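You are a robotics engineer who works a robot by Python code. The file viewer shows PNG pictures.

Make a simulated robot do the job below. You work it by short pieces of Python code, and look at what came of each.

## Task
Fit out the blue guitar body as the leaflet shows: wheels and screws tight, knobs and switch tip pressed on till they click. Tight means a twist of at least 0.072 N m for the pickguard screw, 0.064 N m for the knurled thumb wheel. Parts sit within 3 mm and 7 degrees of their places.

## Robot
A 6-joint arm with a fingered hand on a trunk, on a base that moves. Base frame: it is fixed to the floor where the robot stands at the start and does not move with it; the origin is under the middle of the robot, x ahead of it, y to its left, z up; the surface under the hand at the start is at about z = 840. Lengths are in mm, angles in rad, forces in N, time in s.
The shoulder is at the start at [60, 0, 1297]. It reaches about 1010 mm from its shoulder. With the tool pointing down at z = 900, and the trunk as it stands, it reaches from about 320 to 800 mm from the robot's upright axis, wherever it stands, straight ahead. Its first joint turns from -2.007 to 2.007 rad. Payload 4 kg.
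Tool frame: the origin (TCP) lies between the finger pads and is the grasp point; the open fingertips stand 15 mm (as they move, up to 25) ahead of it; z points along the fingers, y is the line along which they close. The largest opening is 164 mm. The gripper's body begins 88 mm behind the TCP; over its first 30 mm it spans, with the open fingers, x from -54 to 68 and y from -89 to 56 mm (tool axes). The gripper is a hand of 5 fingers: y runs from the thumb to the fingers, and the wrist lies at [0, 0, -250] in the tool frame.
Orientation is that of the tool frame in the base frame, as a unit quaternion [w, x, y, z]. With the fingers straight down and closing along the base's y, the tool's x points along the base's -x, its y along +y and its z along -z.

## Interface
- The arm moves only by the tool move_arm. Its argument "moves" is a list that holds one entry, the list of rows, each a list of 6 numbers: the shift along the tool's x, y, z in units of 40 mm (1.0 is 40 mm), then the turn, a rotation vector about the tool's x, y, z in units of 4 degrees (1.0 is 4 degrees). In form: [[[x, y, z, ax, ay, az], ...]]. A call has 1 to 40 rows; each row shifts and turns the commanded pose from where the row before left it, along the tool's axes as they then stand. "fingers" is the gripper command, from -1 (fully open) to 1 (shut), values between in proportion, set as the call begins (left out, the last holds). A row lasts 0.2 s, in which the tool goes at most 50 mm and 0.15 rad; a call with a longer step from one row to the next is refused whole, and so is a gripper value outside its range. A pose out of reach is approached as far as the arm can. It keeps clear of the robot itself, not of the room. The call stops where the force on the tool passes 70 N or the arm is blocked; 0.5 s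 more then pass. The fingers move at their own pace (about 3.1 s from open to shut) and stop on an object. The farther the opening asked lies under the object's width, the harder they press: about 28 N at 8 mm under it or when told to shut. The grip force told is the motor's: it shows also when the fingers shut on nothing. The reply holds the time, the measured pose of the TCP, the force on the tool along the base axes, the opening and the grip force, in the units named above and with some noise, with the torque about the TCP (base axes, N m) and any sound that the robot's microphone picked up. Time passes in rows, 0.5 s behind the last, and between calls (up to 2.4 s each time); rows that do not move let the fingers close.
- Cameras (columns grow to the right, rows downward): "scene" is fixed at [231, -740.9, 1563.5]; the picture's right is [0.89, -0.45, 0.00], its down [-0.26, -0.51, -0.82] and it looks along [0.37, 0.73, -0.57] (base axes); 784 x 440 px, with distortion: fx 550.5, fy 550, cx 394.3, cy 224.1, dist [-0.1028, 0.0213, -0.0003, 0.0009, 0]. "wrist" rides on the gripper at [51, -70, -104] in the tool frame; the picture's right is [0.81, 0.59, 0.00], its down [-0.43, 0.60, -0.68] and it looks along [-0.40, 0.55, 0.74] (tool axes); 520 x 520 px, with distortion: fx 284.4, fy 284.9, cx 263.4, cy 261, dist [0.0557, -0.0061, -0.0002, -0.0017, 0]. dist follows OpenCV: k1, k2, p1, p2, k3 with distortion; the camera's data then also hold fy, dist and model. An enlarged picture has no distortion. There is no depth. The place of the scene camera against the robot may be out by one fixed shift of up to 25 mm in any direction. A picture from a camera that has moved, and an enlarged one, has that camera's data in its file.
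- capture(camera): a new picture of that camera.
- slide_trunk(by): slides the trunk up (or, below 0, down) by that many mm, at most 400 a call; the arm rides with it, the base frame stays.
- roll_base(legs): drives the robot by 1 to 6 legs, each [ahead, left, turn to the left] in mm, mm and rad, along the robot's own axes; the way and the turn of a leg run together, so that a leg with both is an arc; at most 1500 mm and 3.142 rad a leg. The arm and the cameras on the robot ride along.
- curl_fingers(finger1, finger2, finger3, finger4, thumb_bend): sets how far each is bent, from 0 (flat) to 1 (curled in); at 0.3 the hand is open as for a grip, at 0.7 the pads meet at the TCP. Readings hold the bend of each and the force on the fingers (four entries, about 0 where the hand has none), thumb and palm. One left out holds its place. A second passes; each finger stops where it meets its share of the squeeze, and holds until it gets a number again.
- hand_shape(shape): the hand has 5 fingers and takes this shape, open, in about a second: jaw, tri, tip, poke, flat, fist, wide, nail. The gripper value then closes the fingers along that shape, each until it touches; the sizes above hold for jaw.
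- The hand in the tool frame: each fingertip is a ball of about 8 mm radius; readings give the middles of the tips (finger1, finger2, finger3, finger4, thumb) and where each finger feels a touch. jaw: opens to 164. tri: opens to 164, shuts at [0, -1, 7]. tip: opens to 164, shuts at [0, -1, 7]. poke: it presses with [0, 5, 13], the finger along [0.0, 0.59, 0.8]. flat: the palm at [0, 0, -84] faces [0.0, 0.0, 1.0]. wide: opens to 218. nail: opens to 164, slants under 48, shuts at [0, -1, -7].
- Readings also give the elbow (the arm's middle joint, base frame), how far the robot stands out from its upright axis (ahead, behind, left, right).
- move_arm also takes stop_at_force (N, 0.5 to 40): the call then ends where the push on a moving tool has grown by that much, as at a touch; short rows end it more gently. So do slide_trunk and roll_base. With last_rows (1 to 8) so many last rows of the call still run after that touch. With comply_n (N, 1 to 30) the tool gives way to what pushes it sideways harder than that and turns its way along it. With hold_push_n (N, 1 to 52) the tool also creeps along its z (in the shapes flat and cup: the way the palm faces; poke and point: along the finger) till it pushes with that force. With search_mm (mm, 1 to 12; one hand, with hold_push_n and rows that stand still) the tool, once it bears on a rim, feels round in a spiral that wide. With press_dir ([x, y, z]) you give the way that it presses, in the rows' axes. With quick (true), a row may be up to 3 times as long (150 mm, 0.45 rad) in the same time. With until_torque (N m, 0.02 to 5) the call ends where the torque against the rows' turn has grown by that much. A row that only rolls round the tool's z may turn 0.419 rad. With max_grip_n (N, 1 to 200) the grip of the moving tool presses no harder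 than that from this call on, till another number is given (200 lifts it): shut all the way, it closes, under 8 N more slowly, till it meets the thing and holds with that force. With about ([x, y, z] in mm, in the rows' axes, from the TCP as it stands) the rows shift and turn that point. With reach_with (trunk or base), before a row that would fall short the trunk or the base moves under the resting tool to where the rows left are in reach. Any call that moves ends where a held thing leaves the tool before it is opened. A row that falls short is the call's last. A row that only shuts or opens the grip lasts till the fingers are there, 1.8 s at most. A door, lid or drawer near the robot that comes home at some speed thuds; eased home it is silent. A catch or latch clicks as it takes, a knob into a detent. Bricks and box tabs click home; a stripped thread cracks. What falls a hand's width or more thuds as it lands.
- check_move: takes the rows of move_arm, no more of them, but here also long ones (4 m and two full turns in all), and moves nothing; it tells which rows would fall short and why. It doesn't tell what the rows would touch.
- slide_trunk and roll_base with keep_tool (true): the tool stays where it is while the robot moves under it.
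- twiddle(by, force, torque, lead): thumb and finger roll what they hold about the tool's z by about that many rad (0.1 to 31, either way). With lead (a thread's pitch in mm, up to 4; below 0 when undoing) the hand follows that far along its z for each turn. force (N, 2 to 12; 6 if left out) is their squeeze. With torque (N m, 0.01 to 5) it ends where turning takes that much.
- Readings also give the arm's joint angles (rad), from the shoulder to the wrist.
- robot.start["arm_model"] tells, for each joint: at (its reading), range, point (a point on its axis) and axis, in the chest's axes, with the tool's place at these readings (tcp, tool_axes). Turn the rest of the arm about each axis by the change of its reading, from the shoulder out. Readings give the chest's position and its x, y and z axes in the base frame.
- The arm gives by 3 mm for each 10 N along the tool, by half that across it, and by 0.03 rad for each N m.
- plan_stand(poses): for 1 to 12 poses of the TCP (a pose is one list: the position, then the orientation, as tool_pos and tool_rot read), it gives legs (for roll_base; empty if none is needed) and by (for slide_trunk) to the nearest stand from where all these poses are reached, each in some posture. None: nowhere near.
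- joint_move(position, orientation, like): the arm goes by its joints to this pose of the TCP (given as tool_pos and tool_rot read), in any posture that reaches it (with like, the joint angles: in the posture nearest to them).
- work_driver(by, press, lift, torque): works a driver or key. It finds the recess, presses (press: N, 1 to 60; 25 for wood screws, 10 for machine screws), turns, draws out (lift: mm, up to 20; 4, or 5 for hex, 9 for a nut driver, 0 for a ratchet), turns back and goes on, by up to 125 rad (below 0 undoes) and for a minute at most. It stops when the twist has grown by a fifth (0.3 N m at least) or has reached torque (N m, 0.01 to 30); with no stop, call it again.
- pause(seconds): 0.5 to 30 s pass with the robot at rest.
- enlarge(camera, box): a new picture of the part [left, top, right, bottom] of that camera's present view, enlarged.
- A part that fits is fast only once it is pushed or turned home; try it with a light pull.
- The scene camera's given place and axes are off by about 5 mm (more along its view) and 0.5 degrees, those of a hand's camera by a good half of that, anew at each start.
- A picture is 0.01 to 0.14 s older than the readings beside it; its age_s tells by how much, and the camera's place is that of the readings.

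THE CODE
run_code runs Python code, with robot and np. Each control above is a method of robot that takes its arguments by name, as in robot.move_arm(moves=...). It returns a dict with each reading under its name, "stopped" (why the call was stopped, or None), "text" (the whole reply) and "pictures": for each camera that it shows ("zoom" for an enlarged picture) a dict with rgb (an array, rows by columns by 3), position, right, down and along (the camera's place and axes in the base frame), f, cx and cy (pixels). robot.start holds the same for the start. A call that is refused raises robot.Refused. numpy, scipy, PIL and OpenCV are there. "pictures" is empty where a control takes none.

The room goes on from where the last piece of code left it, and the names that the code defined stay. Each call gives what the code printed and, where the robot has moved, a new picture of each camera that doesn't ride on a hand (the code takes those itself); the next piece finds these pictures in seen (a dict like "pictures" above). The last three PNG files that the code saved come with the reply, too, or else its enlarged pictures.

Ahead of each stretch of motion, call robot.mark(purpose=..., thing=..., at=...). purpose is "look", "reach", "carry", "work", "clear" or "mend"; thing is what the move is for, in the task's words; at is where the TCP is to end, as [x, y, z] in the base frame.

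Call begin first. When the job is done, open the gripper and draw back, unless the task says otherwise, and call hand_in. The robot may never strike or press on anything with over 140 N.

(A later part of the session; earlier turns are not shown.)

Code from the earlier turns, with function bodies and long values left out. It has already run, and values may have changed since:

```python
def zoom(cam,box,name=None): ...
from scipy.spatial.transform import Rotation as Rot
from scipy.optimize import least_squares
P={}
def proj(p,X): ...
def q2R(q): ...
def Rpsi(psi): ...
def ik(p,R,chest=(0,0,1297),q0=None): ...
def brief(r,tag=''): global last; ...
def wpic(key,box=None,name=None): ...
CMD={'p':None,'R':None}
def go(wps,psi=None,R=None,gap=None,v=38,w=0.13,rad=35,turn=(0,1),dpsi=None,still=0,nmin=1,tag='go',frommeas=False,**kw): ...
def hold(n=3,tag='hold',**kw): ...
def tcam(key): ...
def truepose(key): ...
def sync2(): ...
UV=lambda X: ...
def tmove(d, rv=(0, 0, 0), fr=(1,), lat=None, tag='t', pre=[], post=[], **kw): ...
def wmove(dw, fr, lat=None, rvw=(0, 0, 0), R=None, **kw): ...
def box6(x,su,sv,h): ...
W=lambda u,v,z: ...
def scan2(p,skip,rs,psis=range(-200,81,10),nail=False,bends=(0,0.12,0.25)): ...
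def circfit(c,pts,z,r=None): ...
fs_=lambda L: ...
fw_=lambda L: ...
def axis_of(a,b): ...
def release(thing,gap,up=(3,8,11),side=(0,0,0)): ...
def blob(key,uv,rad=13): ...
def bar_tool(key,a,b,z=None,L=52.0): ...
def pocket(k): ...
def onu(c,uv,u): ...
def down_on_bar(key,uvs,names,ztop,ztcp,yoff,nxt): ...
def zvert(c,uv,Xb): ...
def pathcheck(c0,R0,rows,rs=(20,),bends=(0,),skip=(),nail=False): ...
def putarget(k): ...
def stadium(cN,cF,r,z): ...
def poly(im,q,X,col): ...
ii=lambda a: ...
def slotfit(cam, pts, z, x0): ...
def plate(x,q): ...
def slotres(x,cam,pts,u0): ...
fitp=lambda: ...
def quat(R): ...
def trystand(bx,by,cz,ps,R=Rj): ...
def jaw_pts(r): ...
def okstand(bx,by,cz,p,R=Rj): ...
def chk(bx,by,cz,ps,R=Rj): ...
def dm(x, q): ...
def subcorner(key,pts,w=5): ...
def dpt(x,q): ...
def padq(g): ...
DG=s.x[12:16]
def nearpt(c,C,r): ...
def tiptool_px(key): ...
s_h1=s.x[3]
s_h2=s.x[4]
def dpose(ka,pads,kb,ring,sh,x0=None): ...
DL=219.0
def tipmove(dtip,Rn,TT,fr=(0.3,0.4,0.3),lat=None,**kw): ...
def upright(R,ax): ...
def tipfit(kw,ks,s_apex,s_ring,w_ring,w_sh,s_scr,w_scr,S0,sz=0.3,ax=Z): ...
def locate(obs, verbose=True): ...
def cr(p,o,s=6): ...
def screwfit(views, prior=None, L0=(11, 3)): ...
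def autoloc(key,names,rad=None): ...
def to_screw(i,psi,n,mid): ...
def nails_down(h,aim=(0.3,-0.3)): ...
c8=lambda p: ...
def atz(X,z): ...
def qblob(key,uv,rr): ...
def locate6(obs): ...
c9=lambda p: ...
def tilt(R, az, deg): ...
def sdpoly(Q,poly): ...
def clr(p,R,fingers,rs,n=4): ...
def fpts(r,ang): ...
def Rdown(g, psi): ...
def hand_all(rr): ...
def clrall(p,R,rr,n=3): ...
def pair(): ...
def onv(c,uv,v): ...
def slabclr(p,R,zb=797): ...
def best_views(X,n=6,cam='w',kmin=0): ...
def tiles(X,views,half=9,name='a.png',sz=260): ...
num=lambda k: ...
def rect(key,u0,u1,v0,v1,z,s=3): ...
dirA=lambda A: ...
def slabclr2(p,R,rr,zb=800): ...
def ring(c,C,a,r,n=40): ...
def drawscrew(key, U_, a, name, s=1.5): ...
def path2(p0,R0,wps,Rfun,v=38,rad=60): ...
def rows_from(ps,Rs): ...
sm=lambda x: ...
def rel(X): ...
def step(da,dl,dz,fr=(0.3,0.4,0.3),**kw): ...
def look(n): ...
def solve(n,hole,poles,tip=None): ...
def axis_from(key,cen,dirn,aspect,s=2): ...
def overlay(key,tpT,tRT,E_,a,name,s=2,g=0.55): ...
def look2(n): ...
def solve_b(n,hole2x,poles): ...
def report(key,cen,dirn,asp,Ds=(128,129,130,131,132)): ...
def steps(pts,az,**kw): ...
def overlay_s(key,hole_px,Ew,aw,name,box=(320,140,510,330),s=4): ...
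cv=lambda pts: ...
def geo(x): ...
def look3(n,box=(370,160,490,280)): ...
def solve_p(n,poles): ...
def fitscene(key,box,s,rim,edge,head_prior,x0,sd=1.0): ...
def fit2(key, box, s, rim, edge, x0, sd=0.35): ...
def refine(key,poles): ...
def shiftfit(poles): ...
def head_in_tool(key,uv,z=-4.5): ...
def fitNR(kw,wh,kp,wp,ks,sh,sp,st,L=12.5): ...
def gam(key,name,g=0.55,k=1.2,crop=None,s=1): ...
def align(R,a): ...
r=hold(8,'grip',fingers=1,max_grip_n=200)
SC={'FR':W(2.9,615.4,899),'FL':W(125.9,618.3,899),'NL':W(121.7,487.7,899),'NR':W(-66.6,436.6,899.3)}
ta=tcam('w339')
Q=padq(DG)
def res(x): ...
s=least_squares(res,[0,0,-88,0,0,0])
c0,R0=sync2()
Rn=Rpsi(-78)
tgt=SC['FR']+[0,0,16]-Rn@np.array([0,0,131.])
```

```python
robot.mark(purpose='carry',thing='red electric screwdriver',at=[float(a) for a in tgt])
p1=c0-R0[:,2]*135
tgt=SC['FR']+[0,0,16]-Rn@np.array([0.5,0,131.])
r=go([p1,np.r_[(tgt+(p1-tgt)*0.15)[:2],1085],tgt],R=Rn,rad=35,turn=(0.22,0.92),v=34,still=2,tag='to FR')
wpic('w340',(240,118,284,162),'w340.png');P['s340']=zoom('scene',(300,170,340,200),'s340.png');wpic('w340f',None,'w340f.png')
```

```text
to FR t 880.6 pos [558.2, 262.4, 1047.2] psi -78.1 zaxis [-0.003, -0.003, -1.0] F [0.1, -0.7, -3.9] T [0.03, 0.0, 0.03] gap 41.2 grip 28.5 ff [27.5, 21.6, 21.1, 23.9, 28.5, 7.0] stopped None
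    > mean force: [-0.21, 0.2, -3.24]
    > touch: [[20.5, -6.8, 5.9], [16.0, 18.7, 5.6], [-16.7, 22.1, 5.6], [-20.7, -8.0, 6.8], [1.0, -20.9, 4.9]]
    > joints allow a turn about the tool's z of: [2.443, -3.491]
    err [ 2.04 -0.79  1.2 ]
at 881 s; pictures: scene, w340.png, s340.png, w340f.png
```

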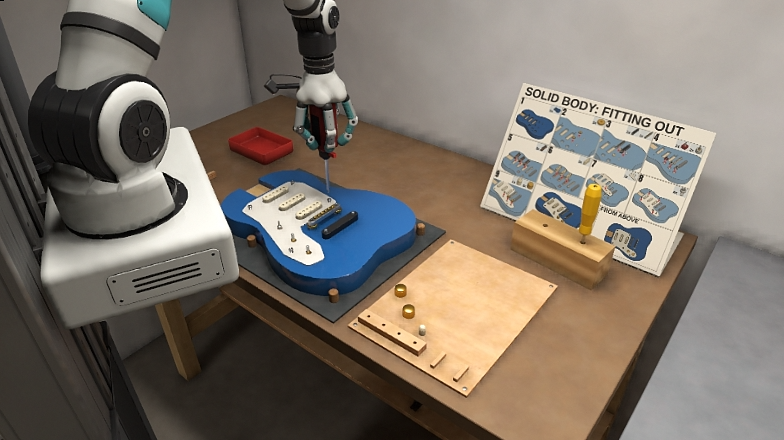

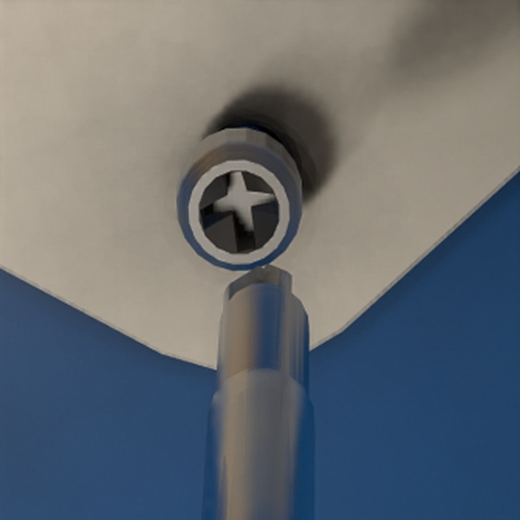

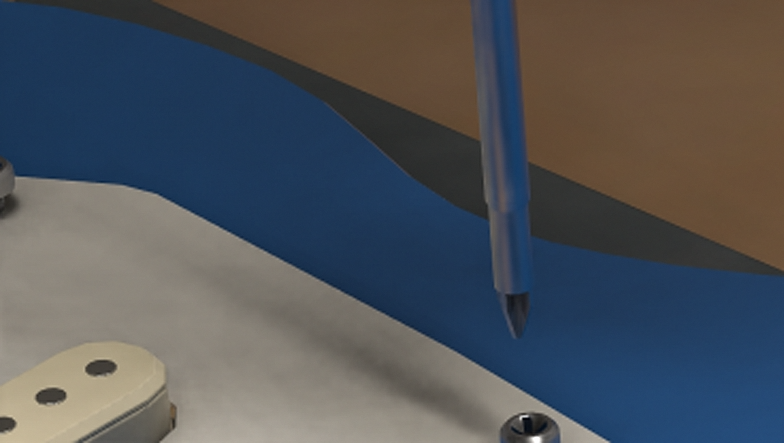

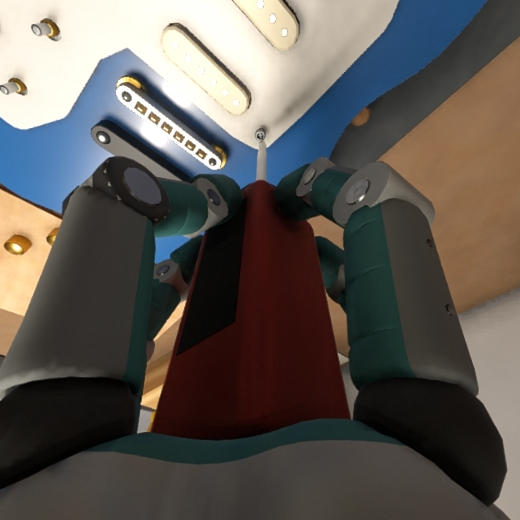

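```python
P['s340b']=zoom('scene',(316,184,340,206),'s340b.png')
T,S,TT=tipfit('w340','s340',(517,339),(514,294),(265,284),(261,369),(529,422),(239,207),SC['FR'],sz=0.4)
```

```text
tip [  4.43 616.27 913.08] aim [  2.95 615.   899.28] aim-tip [ -1.48  -1.27 -13.8 ] tip in tool [  2.44  -0.38 129.81] res 2.4168155995953384 shift [-0.5   0.7  -1.18]
at 881 s; pictures: s340b.png
```

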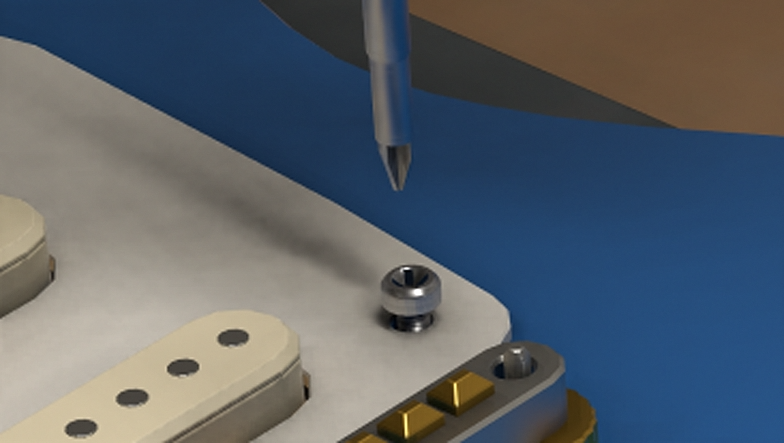

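```python
c0,R0=sync2();dw=S-T+[0,0,5]
robot.mark(purpose='work',thing='pickguard screw',at=[float(a) for a in c0+dw])
r=wmove(dw,fr=(0.4,0.4,0.2),lat=(0.6,0.4),post=[[0.]*6]*2)
wpic('w341',(240,118,284,162),'w341.png');P['s341']=zoom('scene',(316,184,340,206),'s341.png')
```

```text
w t 881.7 pos [557.6, 263.3, 1038.1] psi -78.1 zaxis [-0.003, -0.003, -1.0] F [0.0, -0.5, -4.0] T [0.02, 0.0, 0.01] gap 41.3 grip 27.9 ff [28.6, 20.9, 20.8, 24.5, 28.9, 6.8] stopped None
    > mean force: [-0.34, -0.06, -3.32]
    > touch: [[21.1, -8.2, 6.2], [16.0, 19.2, 6.1], [-15.9, 22.0, 5.3], [-20.9, -8.2, 6.2], [1.0, -21.1, 6.4]]
    > joints allow a turn about the tool's z of: [2.443, -3.491]
at 882 s; pictures: scene, w341.png, s341.png
```

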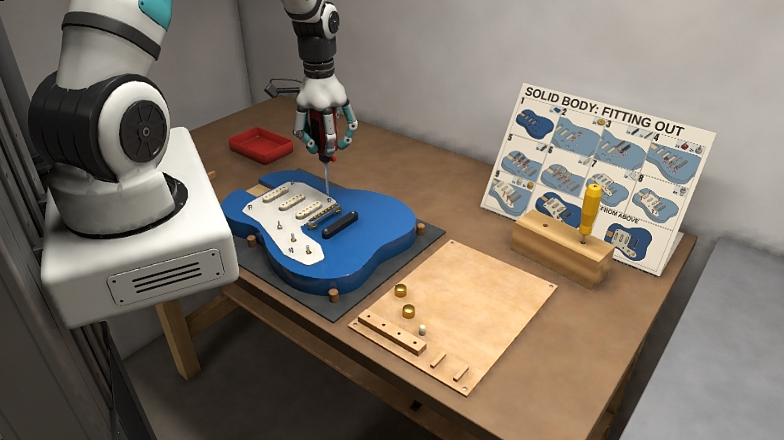

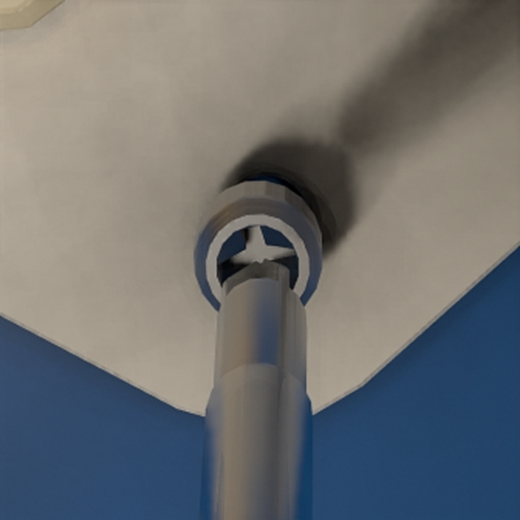

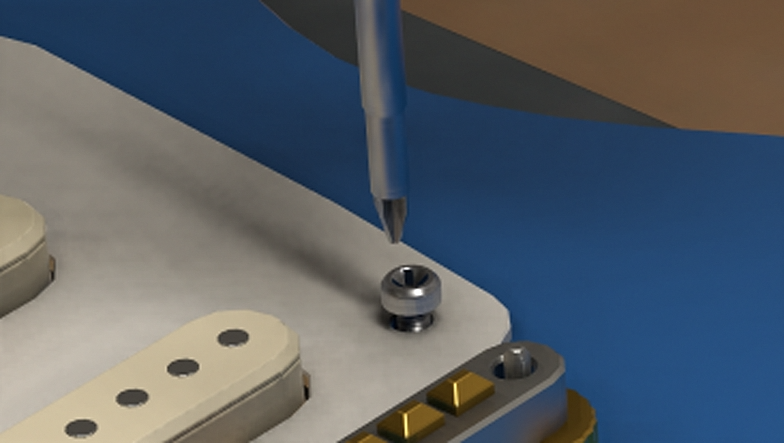

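```python
T,S,TT=tipfit('w341','s341',(393,243),(391,198),(263,279),(258,364),(410,276),(257,262),SC['FR'],sz=0.4)
print(S-T)
```

```text
tip [  4.38 614.32 904.99] aim [  2.98 615.01 899.11] aim-tip [-1.4   0.69 -5.89] tip in tool [  2.26  -0.43 130.73] res 2.174555103710645 shift [ 0.67 -0.06 -0.5 ]
[ 1.22 -0.97 -5.89]
at 882 s; pictures: none, as the robot has not moved
```

```python
r=wmove(np.r_[(S-T)[:2],-1.0],fr=(0.6,0.4),post=[[0.]*6]*2)
wpic('w342',(240,118,284,162),'w342.png');P['s342']=zoom('scene',(316,184,340,206),'s342.png')
```

```text
w t 882.6 pos [559.4, 261.2, 1036.1] psi -78.1 zaxis [-0.003, -0.003, -1.0] F [0.3, 0.5, -3.9] T [0.01, -0.03, 0.0] gap 41.3 grip 28.4 ff [28.1, 20.9, 20.7, 24.3, 29.0, 6.7] stopped None
    > mean force: [-0.07, -0.23, -2.8]
    > touch: [[21.0, -7.8, 6.4], [15.4, 19.2, 6.3], [-16.3, 21.2, 4.9], [-20.0, -8.3, 5.9], [0.1, -20.9, 5.7]]
    > joints allow a turn about the tool's z of: [2.443, -3.491]
at 883 s; pictures: scene, w342.png, s342.png
```

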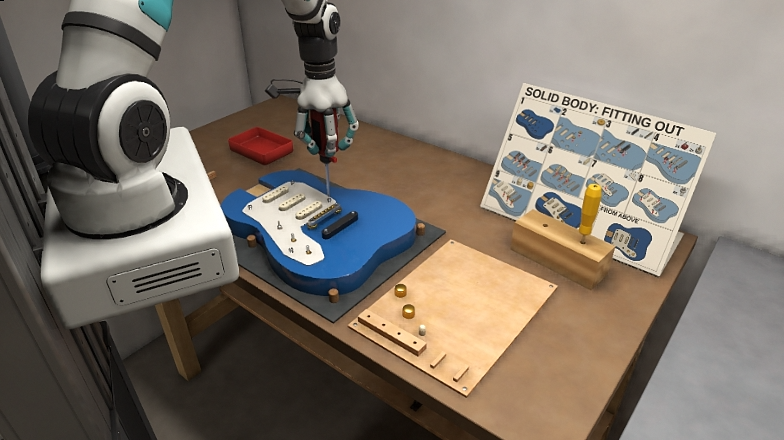

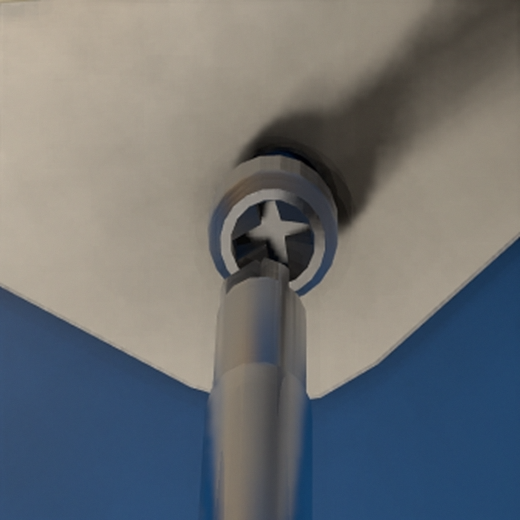

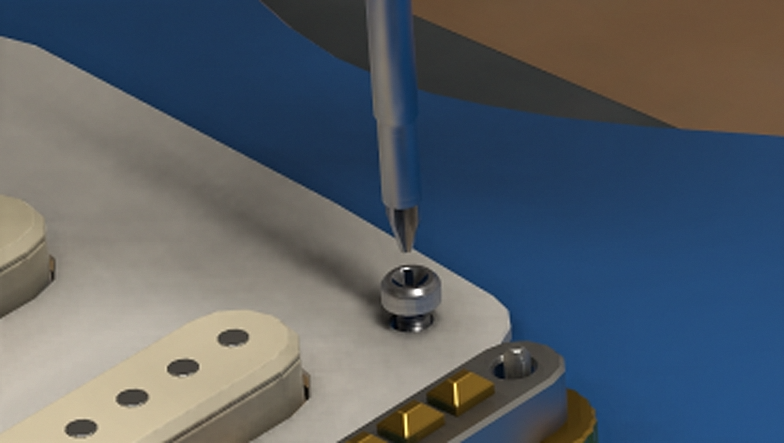

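```python
T,S,TT=tipfit('w342','s342',(405,252),(403,207),(263,277),(258,363),(410,276),(273,237),SC['FR'],sz=0.4)
print(S-T)
if np.linalg.norm((S-T)[:2])<1.3:
    r=brief(robot.work_driver(by=60,press=10,lift=6,torque=0.12),'drive FR');CMD['p']=None
    wpic('w343',(240,118,284,162),'w343.png');P['s343']=zoom('scene',(316,184,340,206),'s343.png')
```

```text
tip [  2.19 614.58 904.15] aim [  2.91 614.9  899.17] aim-tip [ 0.72  0.32 -4.98] tip in tool [  2.49  -0.72 130.1 ] res 2.3708202087552763 shift [-0.59  0.2  -1.14]
[-0.01  0.79 -4.98]
drive FR t 908.0 pos [563.5, 261.8, 1023.8] psi -77.7 zaxis [-0.052, -0.014, -0.999] F [1.0, 0.2, -5.4] T [0.03, -0.09, 0.05] gap 41.0 grip 28.3 ff [28.8, 22.1, 23.8, 22.2, 26.8, 6.9] stopped the bit climbs out: the screw is home, or wants a harder push
    > touch: [[22.4, -8.4, 6.1], [15.0, 18.7, 7.1], [-14.5, 23.3, 5.4], [-21.5, -5.0, 5.0], [0.3, -21.3, 6.1]]
    > turned: 0.0
    > stopped: the bit climbs out: the screw is home, or wants a harder push
at 908 s; pictures: scene, w343.png, s343.png
```

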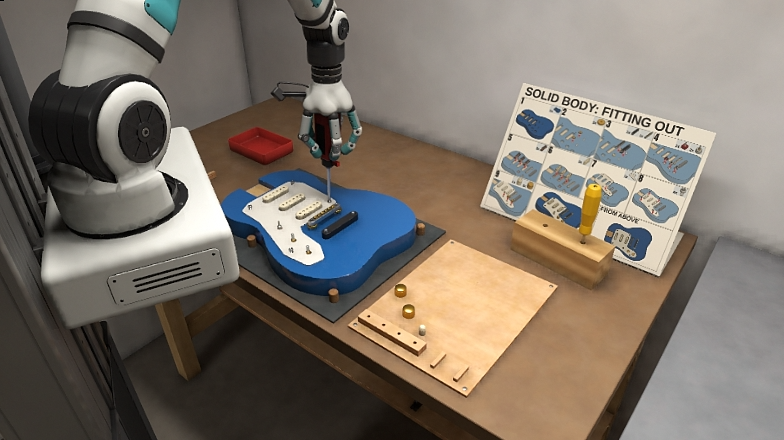

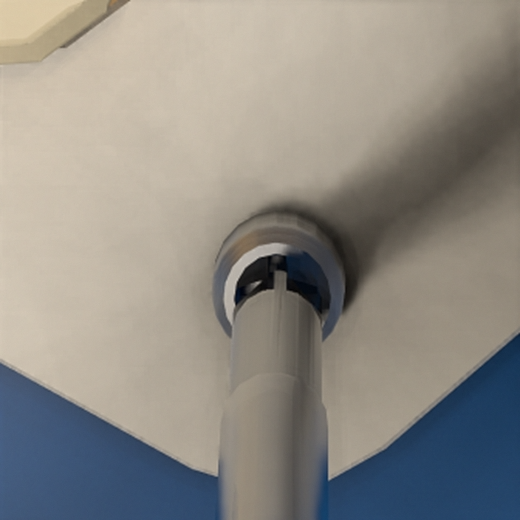

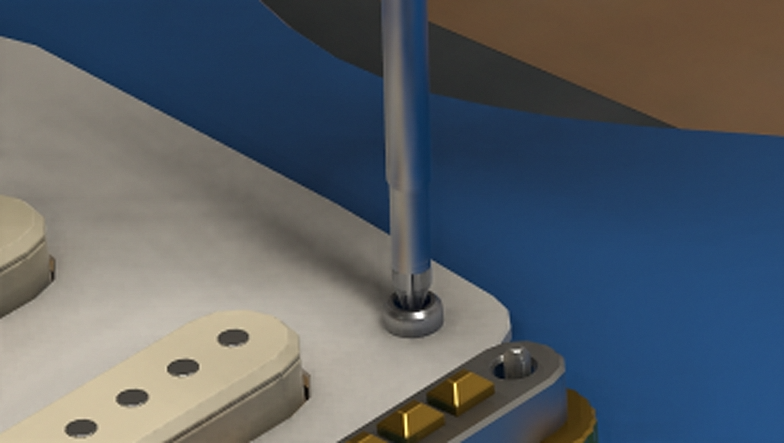

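```python
def axtorque(n=12):
    # mean force and the torque about the driver's axis, standing still
    Fs=[];Ts=[]
    for i in range(n):
        r=robot.enlarge(camera='wrist',box=[240,118,284,162])
        if 'wrist_torque' not in r: break
        Fs.append(r['wrist_force']);Ts.append(r['wrist_torque'])
    return np.array(Fs),np.array(Ts)
F_,T_=axtorque(6);print(F_,T_)
```

```text
[] []
at 908 s; pictures: 1674_zoom.png
```

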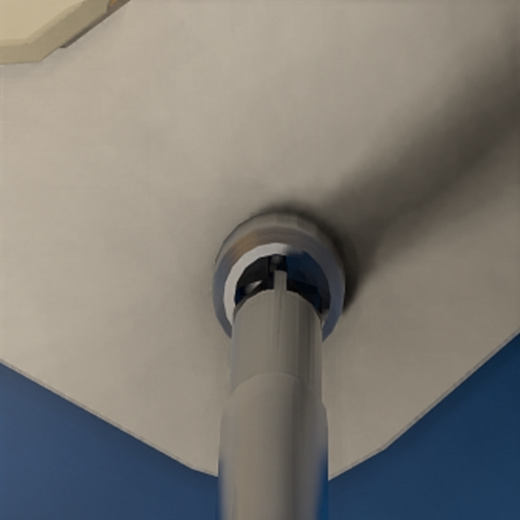

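```python
def tiptool(kw,ring_,sh,L=130.3):
    t=tcam(kw);top=np.array([-0.3,1.5,-88.6])
    def res(x):
        T=np.r_[x,L];a=(top-T)/np.linalg.norm(top-T)
        return np.r_[proj(t,nearpt(t,T+s_h1*a,3.0))-ring_,proj(t,nearpt(t,T+s_h2*a,3.5))-sh]
    s=least_squares(res,[0,0]);T=np.r_[s.x,L];return T,(T-top)/np.linalg.norm(T-top)
print(tiptool('w342',(263,277),(258,363)));TT,AX=tiptool('w343',(276,292),(273,373));print(TT,AX)
c0,R0=sync2();print(R0@AX,UV(c0+R0@TT))
```

```text
(array([  2.63,  -0.81, 130.3 ]), array([ 0.01, -0.01,  1.  ]))
[  2.94   0.47 130.3 ] [ 0.01 -0.    1.  ]
[-0.06 -0.   -1.  ] [  2.64 615.   893.24]
at 908 s; pictures: none, as the robot has not moved
```

```python
Rn=upright(R0,AX)
r=tipmove(np.array([0,0,-2.2]),Rn,TT,fr=(0.1,0.2,0.3,0.4),lat=(0.2,0.3,0.3,0.2),post=[[0.]*6]*3,tag='seat')
wpic('w344',(240,118,284,162),'w344.png');P['s344']=zoom('scene',(316,184,340,206),'s344.png')
```

```text
seat t 909.5 pos [557.6, 261.9, 1024.9] psi -77.7 zaxis [0.004, -0.011, -1.0] F [-1.2, -0.2, -0.1] T [0.01, 0.09, 0.01] gap 41.2 grip 27.8 ff [29.2, 21.4, 23.2, 22.6, 28.3, 8.0] stopped None
    > mean force: [-0.81, 0.22, -0.39]
    > touch: [[21.9, -7.8, 6.0], [14.7, 18.6, 5.9], [-14.0, 23.1, 4.8], [-21.3, -5.1, 5.7], [1.1, -21.7, 5.9]]
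    > joints allow a turn about the tool's z of: [2.443, -3.491]
at 910 s; pictures: scene, w344.png, s344.png
```

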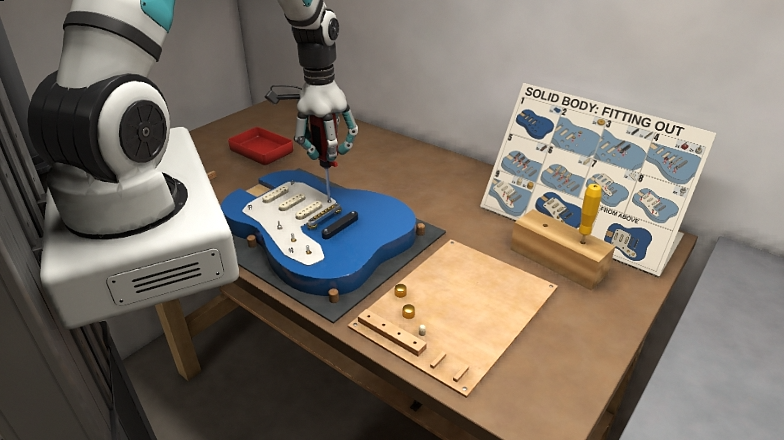

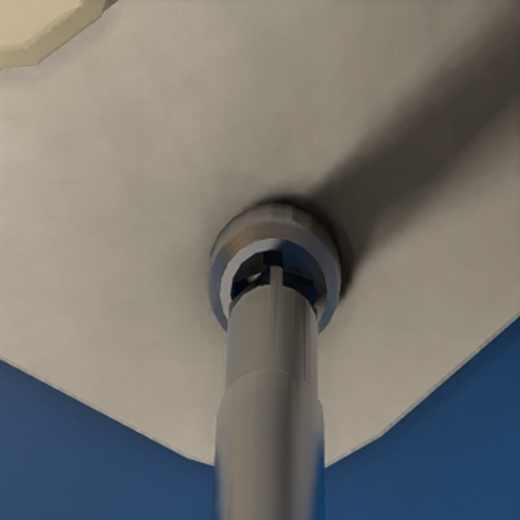

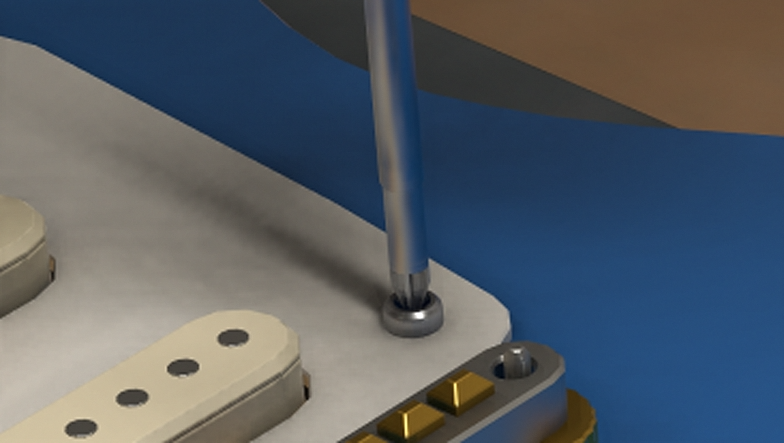

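```python
def twistcheck(push,n=24,step=1.2,lim=0.11,tag='twist'):
    rows=[[float(a) for a in np.r_[AX*push/2/40,0,0,0]]]*2+[[0.]*6]+[[float(a) for a in np.r_[0,0,0,AX*step/4]]]*n
    CMD['p']=None
    return brief(robot.move_arm(moves=[rows],about=[float(a) for a in TT],until_torque=lim),tag)
def meantorque(n=5):
    Fs=[];Ts=[]
    for i in range(n):
        r=robot.pause(seconds=0.5);Fs.append(r.get('mean force',r['wrist_force']));Ts.append(r['wrist_torque'])
    F=np.mean(Fs,0);T=np.mean(Ts,0);R=q2R(r['tool_rot']);Fc=F-[0,0,-3.2]
    print('F',F,'T',T,'Tz each',[t[2] for t in Ts],'about axis %.3f'%((T-np.cross(R@TT/1000,Fc))@(R@AX)));return F,T
r=twistcheck(1.3)
meantorque(4)
wpic('w345',(240,118,284,162),'w345.png');P['s345']=zoom('scene',(316,184,340,206),'s345.png')
```

```text
twist t 911.7 pos [557.9, 261.8, 1024.6] psi -82.1 zaxis [0.001, -0.008, -1.0] F [-1.2, 0.2, -0.5] T [0.03, 0.06, 0.21] gap 41.2 grip 28.4 ff [29.3, 21.8, 22.9, 22.4, 28.5, 7.6] stopped stopped in row 8: the torque grew by the amount asked; the commanded pose is now the measured one
    > touch: [[22.0, -7.9, 5.4], [14.7, 18.6, 5.7], [-13.8, 22.8, 4.2], [-21.0, -4.6, 5.5], [0.9, -21.0, 5.7]]
    > joints allow a turn about the tool's z of: [2.269, -3.665]
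    > stopped in row 8: the torque grew by the amount asked; the commanded pose is now the measured one
F [-0.59  0.17 -2.19] T [0.01 0.08 0.17] Tz each [0.19, 0.17, 0.16, 0.17] about axis -0.171
at 914 s; pictures: scene, w345.png, s345.png
```

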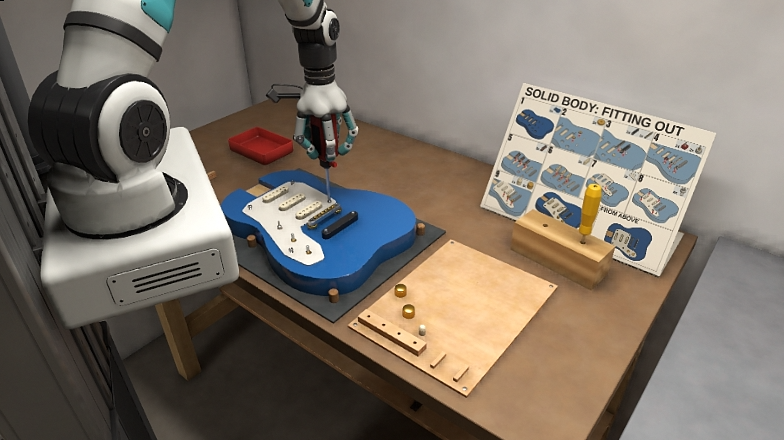

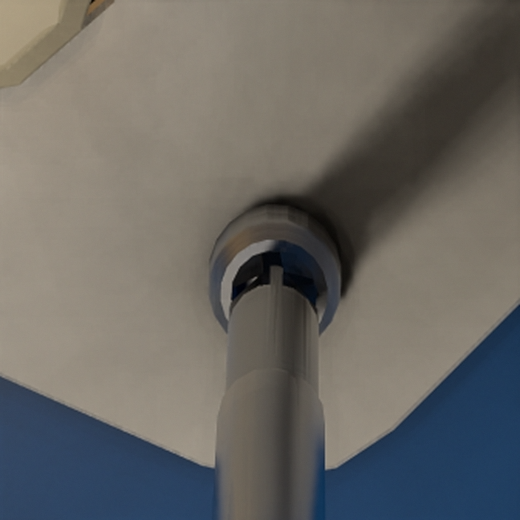

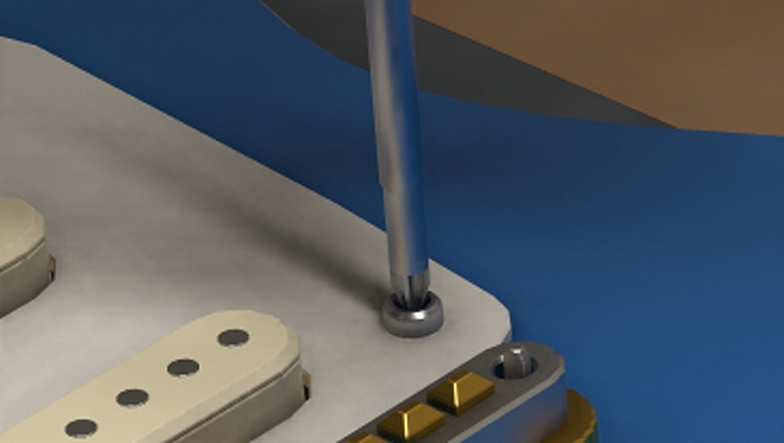

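```python
def toscrew(k,psi,h=7.0,up=20,mid=None,bias=(0,0,0)):
    c0,R0=sync2();Rn=upright(Rpsi(psi),AX);tgt=SC[k]+[0,0,h+1.0]-Rn@TT+bias
    robot.mark(purpose='carry',thing='red electric screwdriver',at=[float(a) for a in tgt])
    zt=max(c0[2]+up,tgt[2]+10)
    wps=[np.r_[c0[:2],zt]]+([] if mid is None else [np.r_[mid[:2],zt]])+[np.r_[tgt[:2],zt],tgt]
    return go(wps,R=Rn,rad=12,turn=(0.15,0.85),v=22,still=2,tag='to '+k)
r=toscrew('FL',-78,up=24)
wpic('w346',(240,118,284,162),'w346.png');P['s346']=zoom('scene',(282,172,306,194),'s346.png')
P['s346r']=zoom('scene',(316,184,340,206),'s346r.png')
```

```text
to FL t 916.0 pos [507.4, 376.4, 1037.0] psi -78.2 zaxis [0.009, -0.015, -1.0] F [0.5, 0.2, -2.8] T [-0.03, -0.01, -0.04] gap 41.2 grip 28.3 ff [28.1, 21.3, 23.5, 22.4, 27.4, 6.8] stopped None
    > mean force: [-0.24, -0.46, -3.58]
    > touch: [[21.6, -7.9, 5.9], [16.1, 18.7, 6.2], [-13.2, 22.9, 4.9], [-20.7, -4.4, 4.5], [1.3, -20.6, 6.7]]
    > joints allow a turn about the tool's z of: [2.094, -3.665]
    err [ 1.74  1.32 -0.33]
at 916 s; pictures: scene, w346.png, s346.png, s346r.png
```

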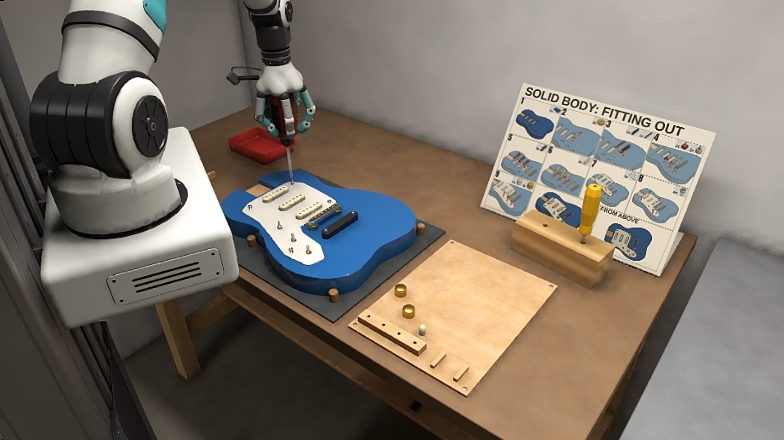

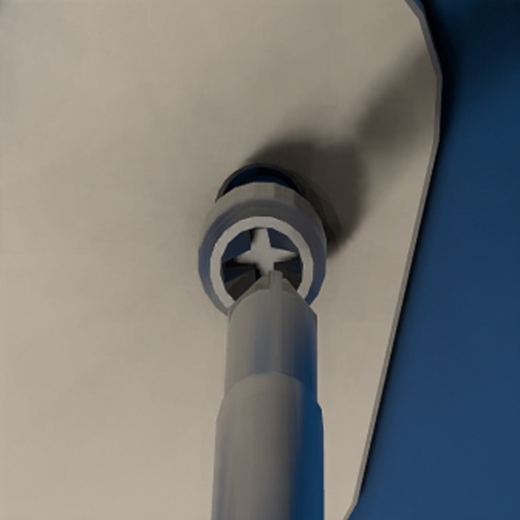

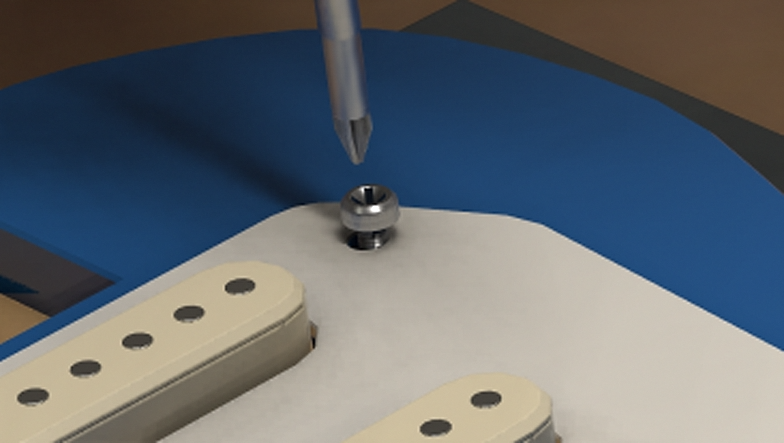

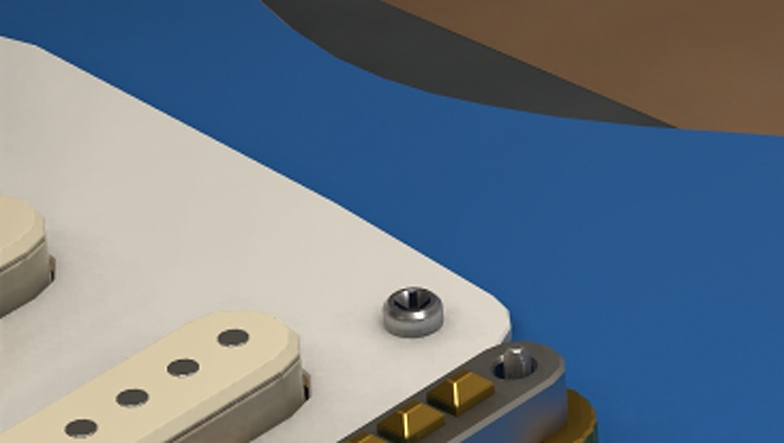

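```python
T,S,TT_=tipfit('w346','s346',(358,163),(353,118),(273,289),(270,373),(368,195),(262,264),SC['FL'],sz=0.4)
print(S-T,tiptool('w346',(273,289),(270,373)))
```

```text
tip [127.43 618.27 904.28] aim [126.03 618.24 898.98] aim-tip [-1.4  -0.03 -5.3 ] tip in tool [  2.3    0.89 132.51] res 0.7337737339000796 shift [0.08 0.07 0.31]
[ 0.57 -1.28 -5.3 ] (array([  2.83,   0.26, 130.3 ]), array([ 0.01, -0.01,  1.  ]))
at 916 s; pictures: none, as the robot has not moved
```

```python
c0,R0=sync2()
robot.mark(purpose='work',thing='pickguard screw',at=[float(a) for a in c0+[0,0,-12]])
r=brief(robot.work_driver(by=60,press=10,lift=6,torque=0.12),'drive FL');CMD['p']=None
wpic('w347',(240,118,284,162),'w347.png');P['s347']=zoom('scene',(282,172,306,194),'s347.png')
```

```text
drive FL t 939.6 pos [489.3, 385.9, 1024.9] psi -77.9 zaxis [0.088, -0.079, -0.993] F [0.1, 0.6, -3.5] T [-0.04, -0.03, 0.01] gap 41.2 grip 27.4 ff [27.5, 22.0, 23.6, 22.2, 28.6, 6.4] stopped it turns freely and follows no thread
    > touch: [[22.3, -8.4, 6.1], [14.4, 19.4, 4.8], [-13.9, 21.7, 5.4], [-21.0, -4.9, 5.2], [1.2, -20.3, 6.6]]
    > turned: 0.0
    > stopped: it turns freely and follows no thread
at 940 s; pictures: scene, w347.png, s347.png
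```

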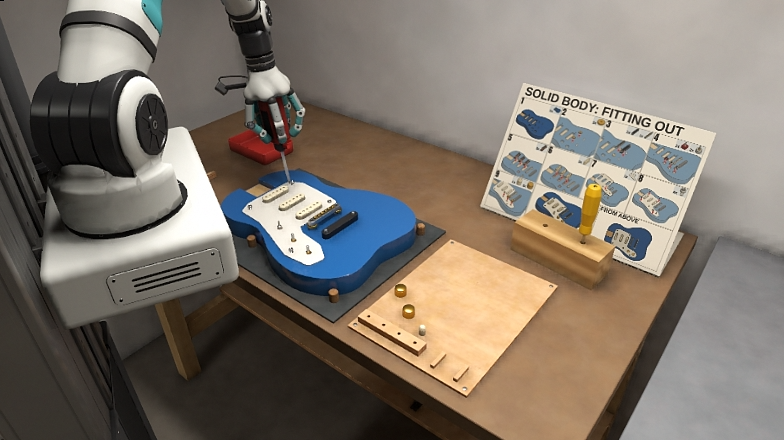

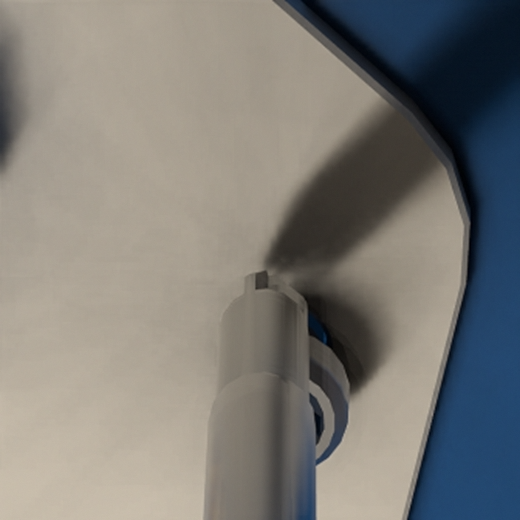

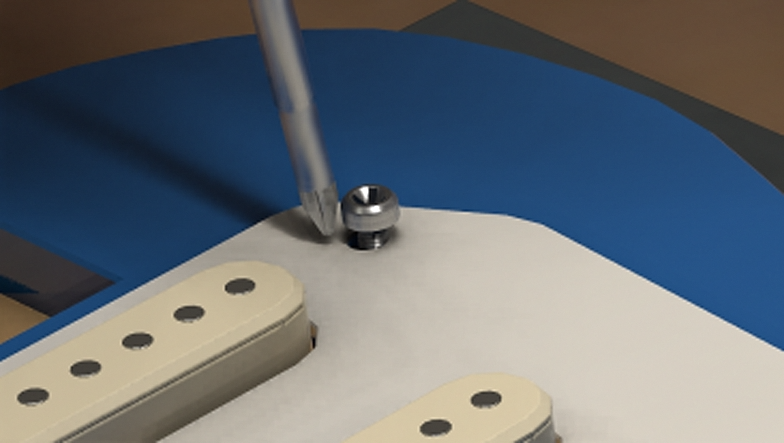

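```python
TT,AX=tiptool('w347',(264,288),(260,373));print(TT,AX)
TT=np.array([2.5,0.2,131.0]);AX=TT-np.array([-0.3,1.5,-88.6]);AX/=np.linalg.norm(AX)
c0,R0=sync2();tip0=c0+R0@TT;print(UV(tip0))
Rn=Rpsi(-78)
def tippath(pts,Rn,turn,**kw):
    # the driver's tip goes through pts (base frame); the tool turns by the fractions in turn
    c0,R0=sync2();rv=Rot.from_matrix(Rn@R0.T).as_rotvec();rows=[];p,R=c0,R0
    for q,b in zip(pts,turn):
        R2=Rot.from_rotvec(rv*b).as_matrix()@R0;p2=q-R2@TT
        rows.append([float(x) for x in np.r_[R.T@(p2-p)/40,np.degrees(Rot.from_matrix(R.T@R2).as_rotvec())/4]]);p,R=p2,R2
    tag=kw.pop('tag','tip');CMD['p']=None
    return brief(robot.move_arm(moves=[rows+[[0.]*6]*kw.pop('still',2)],**kw),tag)
A=SC['FL']
robot.mark(purpose='mend',thing='pickguard screw',at=[float(a) for a in A+[0,0,6]-Rn@TT])
away=(tip0-A)*[1,1,0];away/=np.linalg.norm(away)
pts=[tip0+away*0.5+[0,0,3],tip0+away*1+[0,0,9],np.r_[(tip0+away)[:2],906],np.r_[((tip0+A)/2)[:2],909],np.r_[A[:2],909],np.r_[A[:2],907.5],np.r_[A[:2],906]]
r=tippath(pts,Rn,(0,0.1,0.4,0.75,1,1,1))
wpic('w348',(240,118,284,162),'w348.png');P['s348']=zoom('scene',(282,172,306,194),'s348.png')
```

```text
[  2.3   -0.17 130.3 ] [ 0.01 -0.01  1.  ]
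[130.38 613.33 894.26]
tip t 941.5 pos [506.6, 374.6, 1037.3] psi -78.2 zaxis [0.002, -0.001, -1.0] F [0.3, 0.5, -3.2] T [-0.01, 0.01, 0.0] gap 41.2 grip 28.2 ff [27.7, 22.0, 23.6, 22.3, 28.5, 6.1] stopped None
    > mean force: [0.09, 0.34, -3.11]
    > touch: [[22.8, -7.1, 6.0], [13.6, 19.4, 5.2], [-13.3, 22.6, 5.5], [-20.5, -5.3, 4.9], [0.3, -21.5, 6.7]]
    > joints allow a turn about the tool's z of: [2.269, -3.665]
at 942 s; pictures: scene, w348.png, s348.png
```

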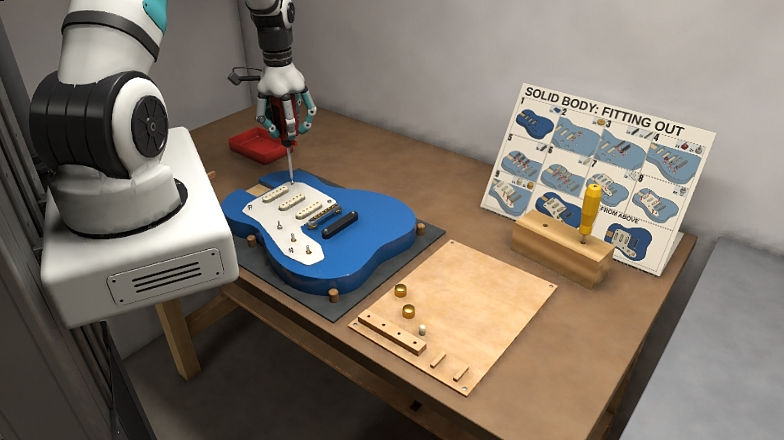

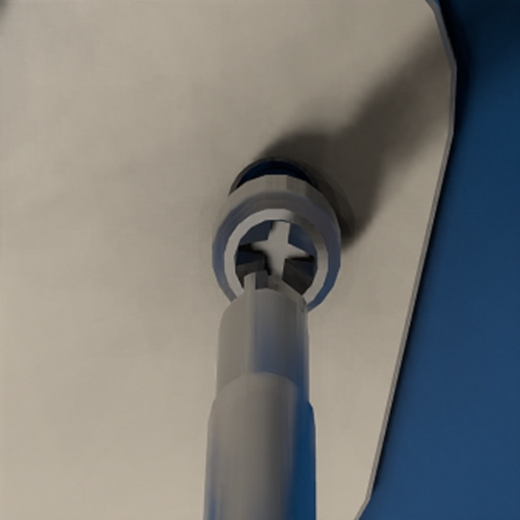

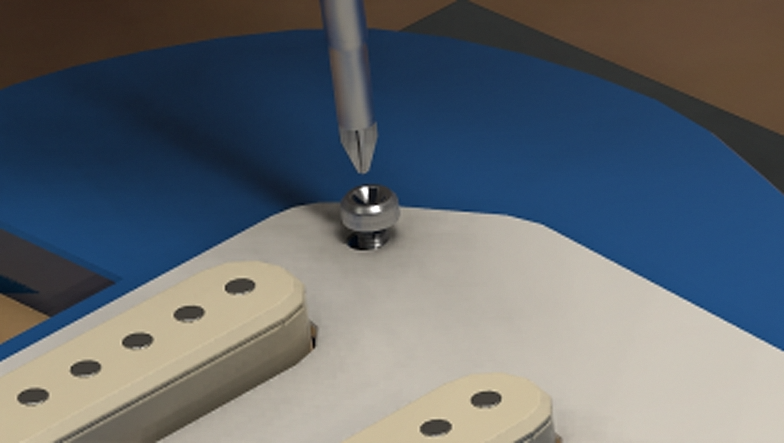

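```python
T,S,TT_=tipfit('w348','s348',(362,173),(358,127),(264,288),(260,373),(368,195),(277,256),SC['FL'],sz=0.4)
print(S-T)
```

```text
tip [125.72 617.58 903.51] aim [126.21 618.32 898.87] aim-tip [ 0.49  0.74 -4.64] tip in tool [  2.23  -0.2  129.88] res 1.4456240769524809 shift [-1.45 -0.49 -0.64]
[ 0.46  0.76 -4.64]
at 942 s; pictures: none, as the robot has not moved
```

```python
r=wmove(np.r_[(S-T)[:2]*0.9,-0.5],fr=(0.6,0.4),post=[[0.]*6]*2)
wpic('w349',(240,118,284,162),'w349.png');P['s349']=zoom('scene',(282,172,306,194),'s349.png')
```

```text
w t 942.4 pos [509.1, 373.9, 1036.2] psi -78.2 zaxis [0.002, -0.001, -1.0] F [-0.3, 0.3, -2.8] T [-0.01, -0.01, -0.01] gap 41.2 grip 27.7 ff [27.5, 22.1, 23.7, 22.2, 28.6, 6.2] stopped None
    > mean force: [0.15, 0.07, -3.26]
    > touch: [[22.3, -6.9, 7.0], [13.2, 19.0, 5.9], [-14.1, 22.0, 5.2], [-21.2, -5.2, 4.4], [1.0, -20.7, 6.0]]
    > joints allow a turn about the tool's z of: [2.269, -3.665]
at 942 s; pictures: scene, w349.png, s349.png
```

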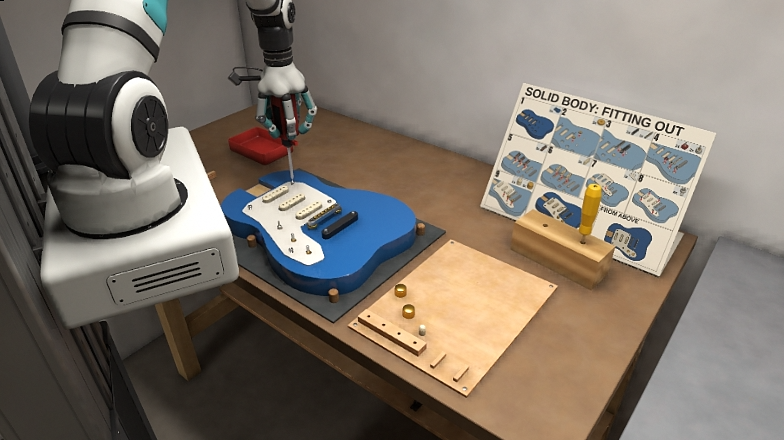

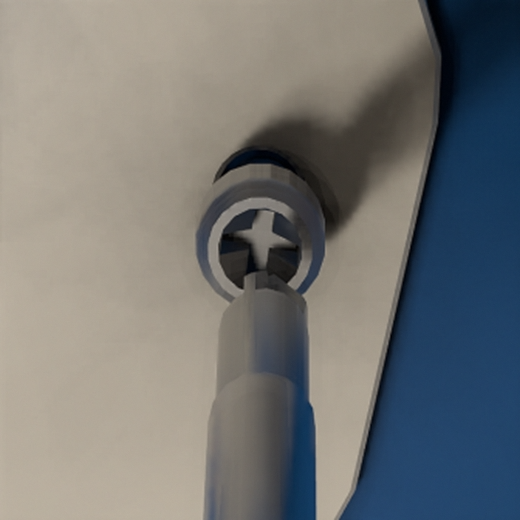

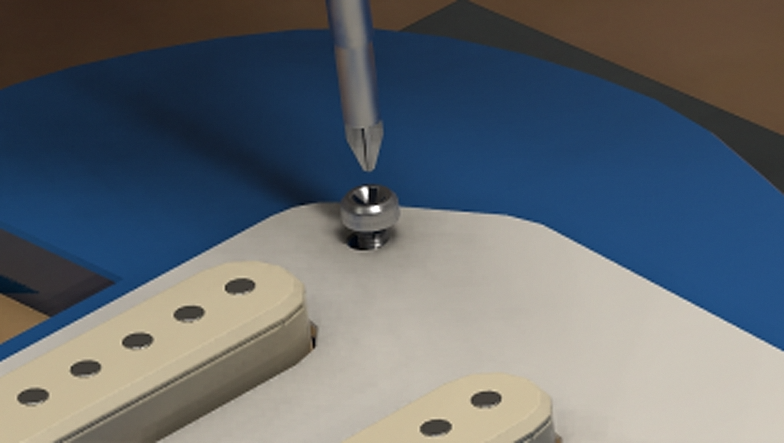

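```python
T,S,TT_=tipfit('w349','s349',(368,171),(364,125),(264,288),(260,373),(368,195),(260,245),SC['FL'],sz=0.4)
print(S-T)
if np.linalg.norm((S-T)[:2])<0.8:
    c0,R0=sync2()
    robot.mark(purpose='work',thing='pickguard screw',at=[float(a) for a in c0+[0,0,-12]])
    r=brief(robot.work_driver(by=60,press=10,lift=6,torque=0.12),'drive FL');CMD['p']=None
    wpic('w350',(240,118,284,162),'w350.png');P['s350']=zoom('scene',(282,172,306,194),'s350.png')
```

```text
tip [125.47 618.63 903.49] aim [125.83 617.95 899.1 ] aim-tip [ 0.36 -0.68 -4.39] tip in tool [  2.03   0.06 130.78] res 1.1269632579212612 shift [ 0.1   0.15 -0.3 ]
[-0.77  0.04 -4.39]
drive FL t 968.1 pos [509.7, 369.0, 1025.0] psi -77.7 zaxis [-0.012, 0.03, -0.999] F [-0.4, 0.4, -7.9] T [0.1, 0.0, 0.1] gap 41.2 grip 28.2 ff [29.2, 21.8, 23.0, 21.4, 29.3, 5.9] stopped the bit climbs out: the screw is home, or wants a harder push
    > touch: [[22.0, -8.5, 5.8], [14.4, 19.1, 5.1], [-12.7, 22.7, 4.3], [-19.8, -3.0, 4.8], [0.3, -22.0, 6.5]]
    > turned: 0.0
    > stopped: the bit climbs out: the screw is home, or wants a harder push
at 968 s; pictures: scene, w350.png, s350.png
```

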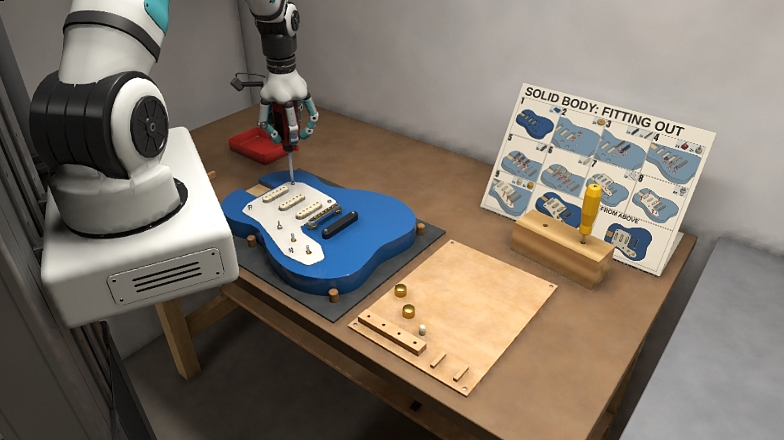

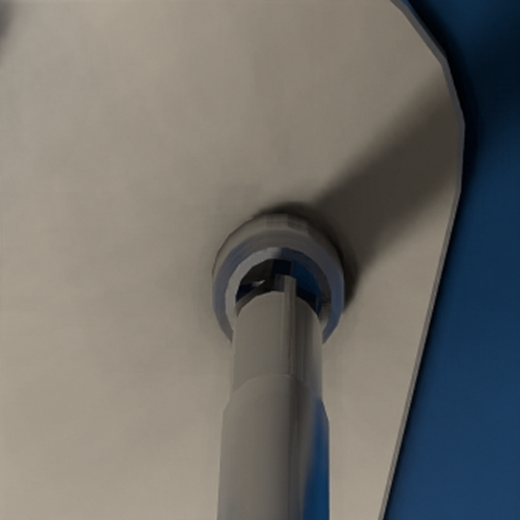

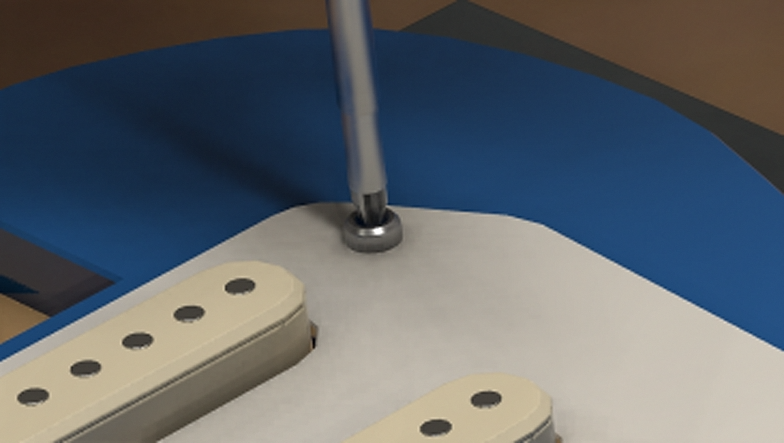

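```python
TT,AX=tiptool('w350',(276,291),(273,374));print(TT,AX)
meantorque(4)
```

```text
[  2.94   0.47 130.3 ] [ 0.01 -0.    1.  ]
F [ 0.02 -0.   -4.09] T [ 0.   -0.01  0.01] Tz each [-0.01, -0.01, 0.01, 0.04] about axis -0.008
at 970 s; pictures: scene
```

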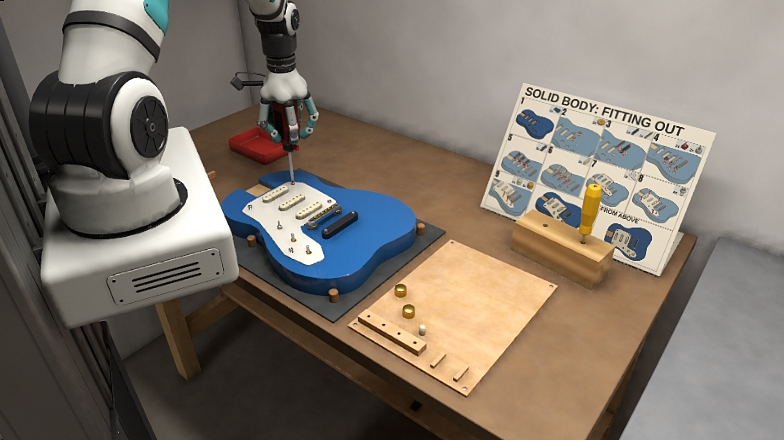

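```python
brief(robot.pause(seconds=0.5),'p');wpic('w351',(240,118,284,162),'w351.png');P['s351']=zoom('scene',(282,172,306,194),'s351.png')
```

```text
p t 970.7 pos [509.6, 368.5, 1026.0] psi -77.9 zaxis [-0.011, 0.024, -1.0] F [-1.4, 0.3, -2.7] T [0.0, 0.04, -0.01] gap 41.2 grip 28.0 ff [28.9, 21.8, 23.5, 21.8, 29.5, 7.0] stopped None
    > mean force: [-0.06, -0.15, -3.35]
    > touch: [[22.7, -7.6, 6.7], [14.3, 19.2, 5.3], [-13.1, 23.1, 5.2], [-20.3, -2.9, 5.0], [0.5, -22.0, 6.6]]
at 971 s; pictures: scene, w351.png, s351.png
```

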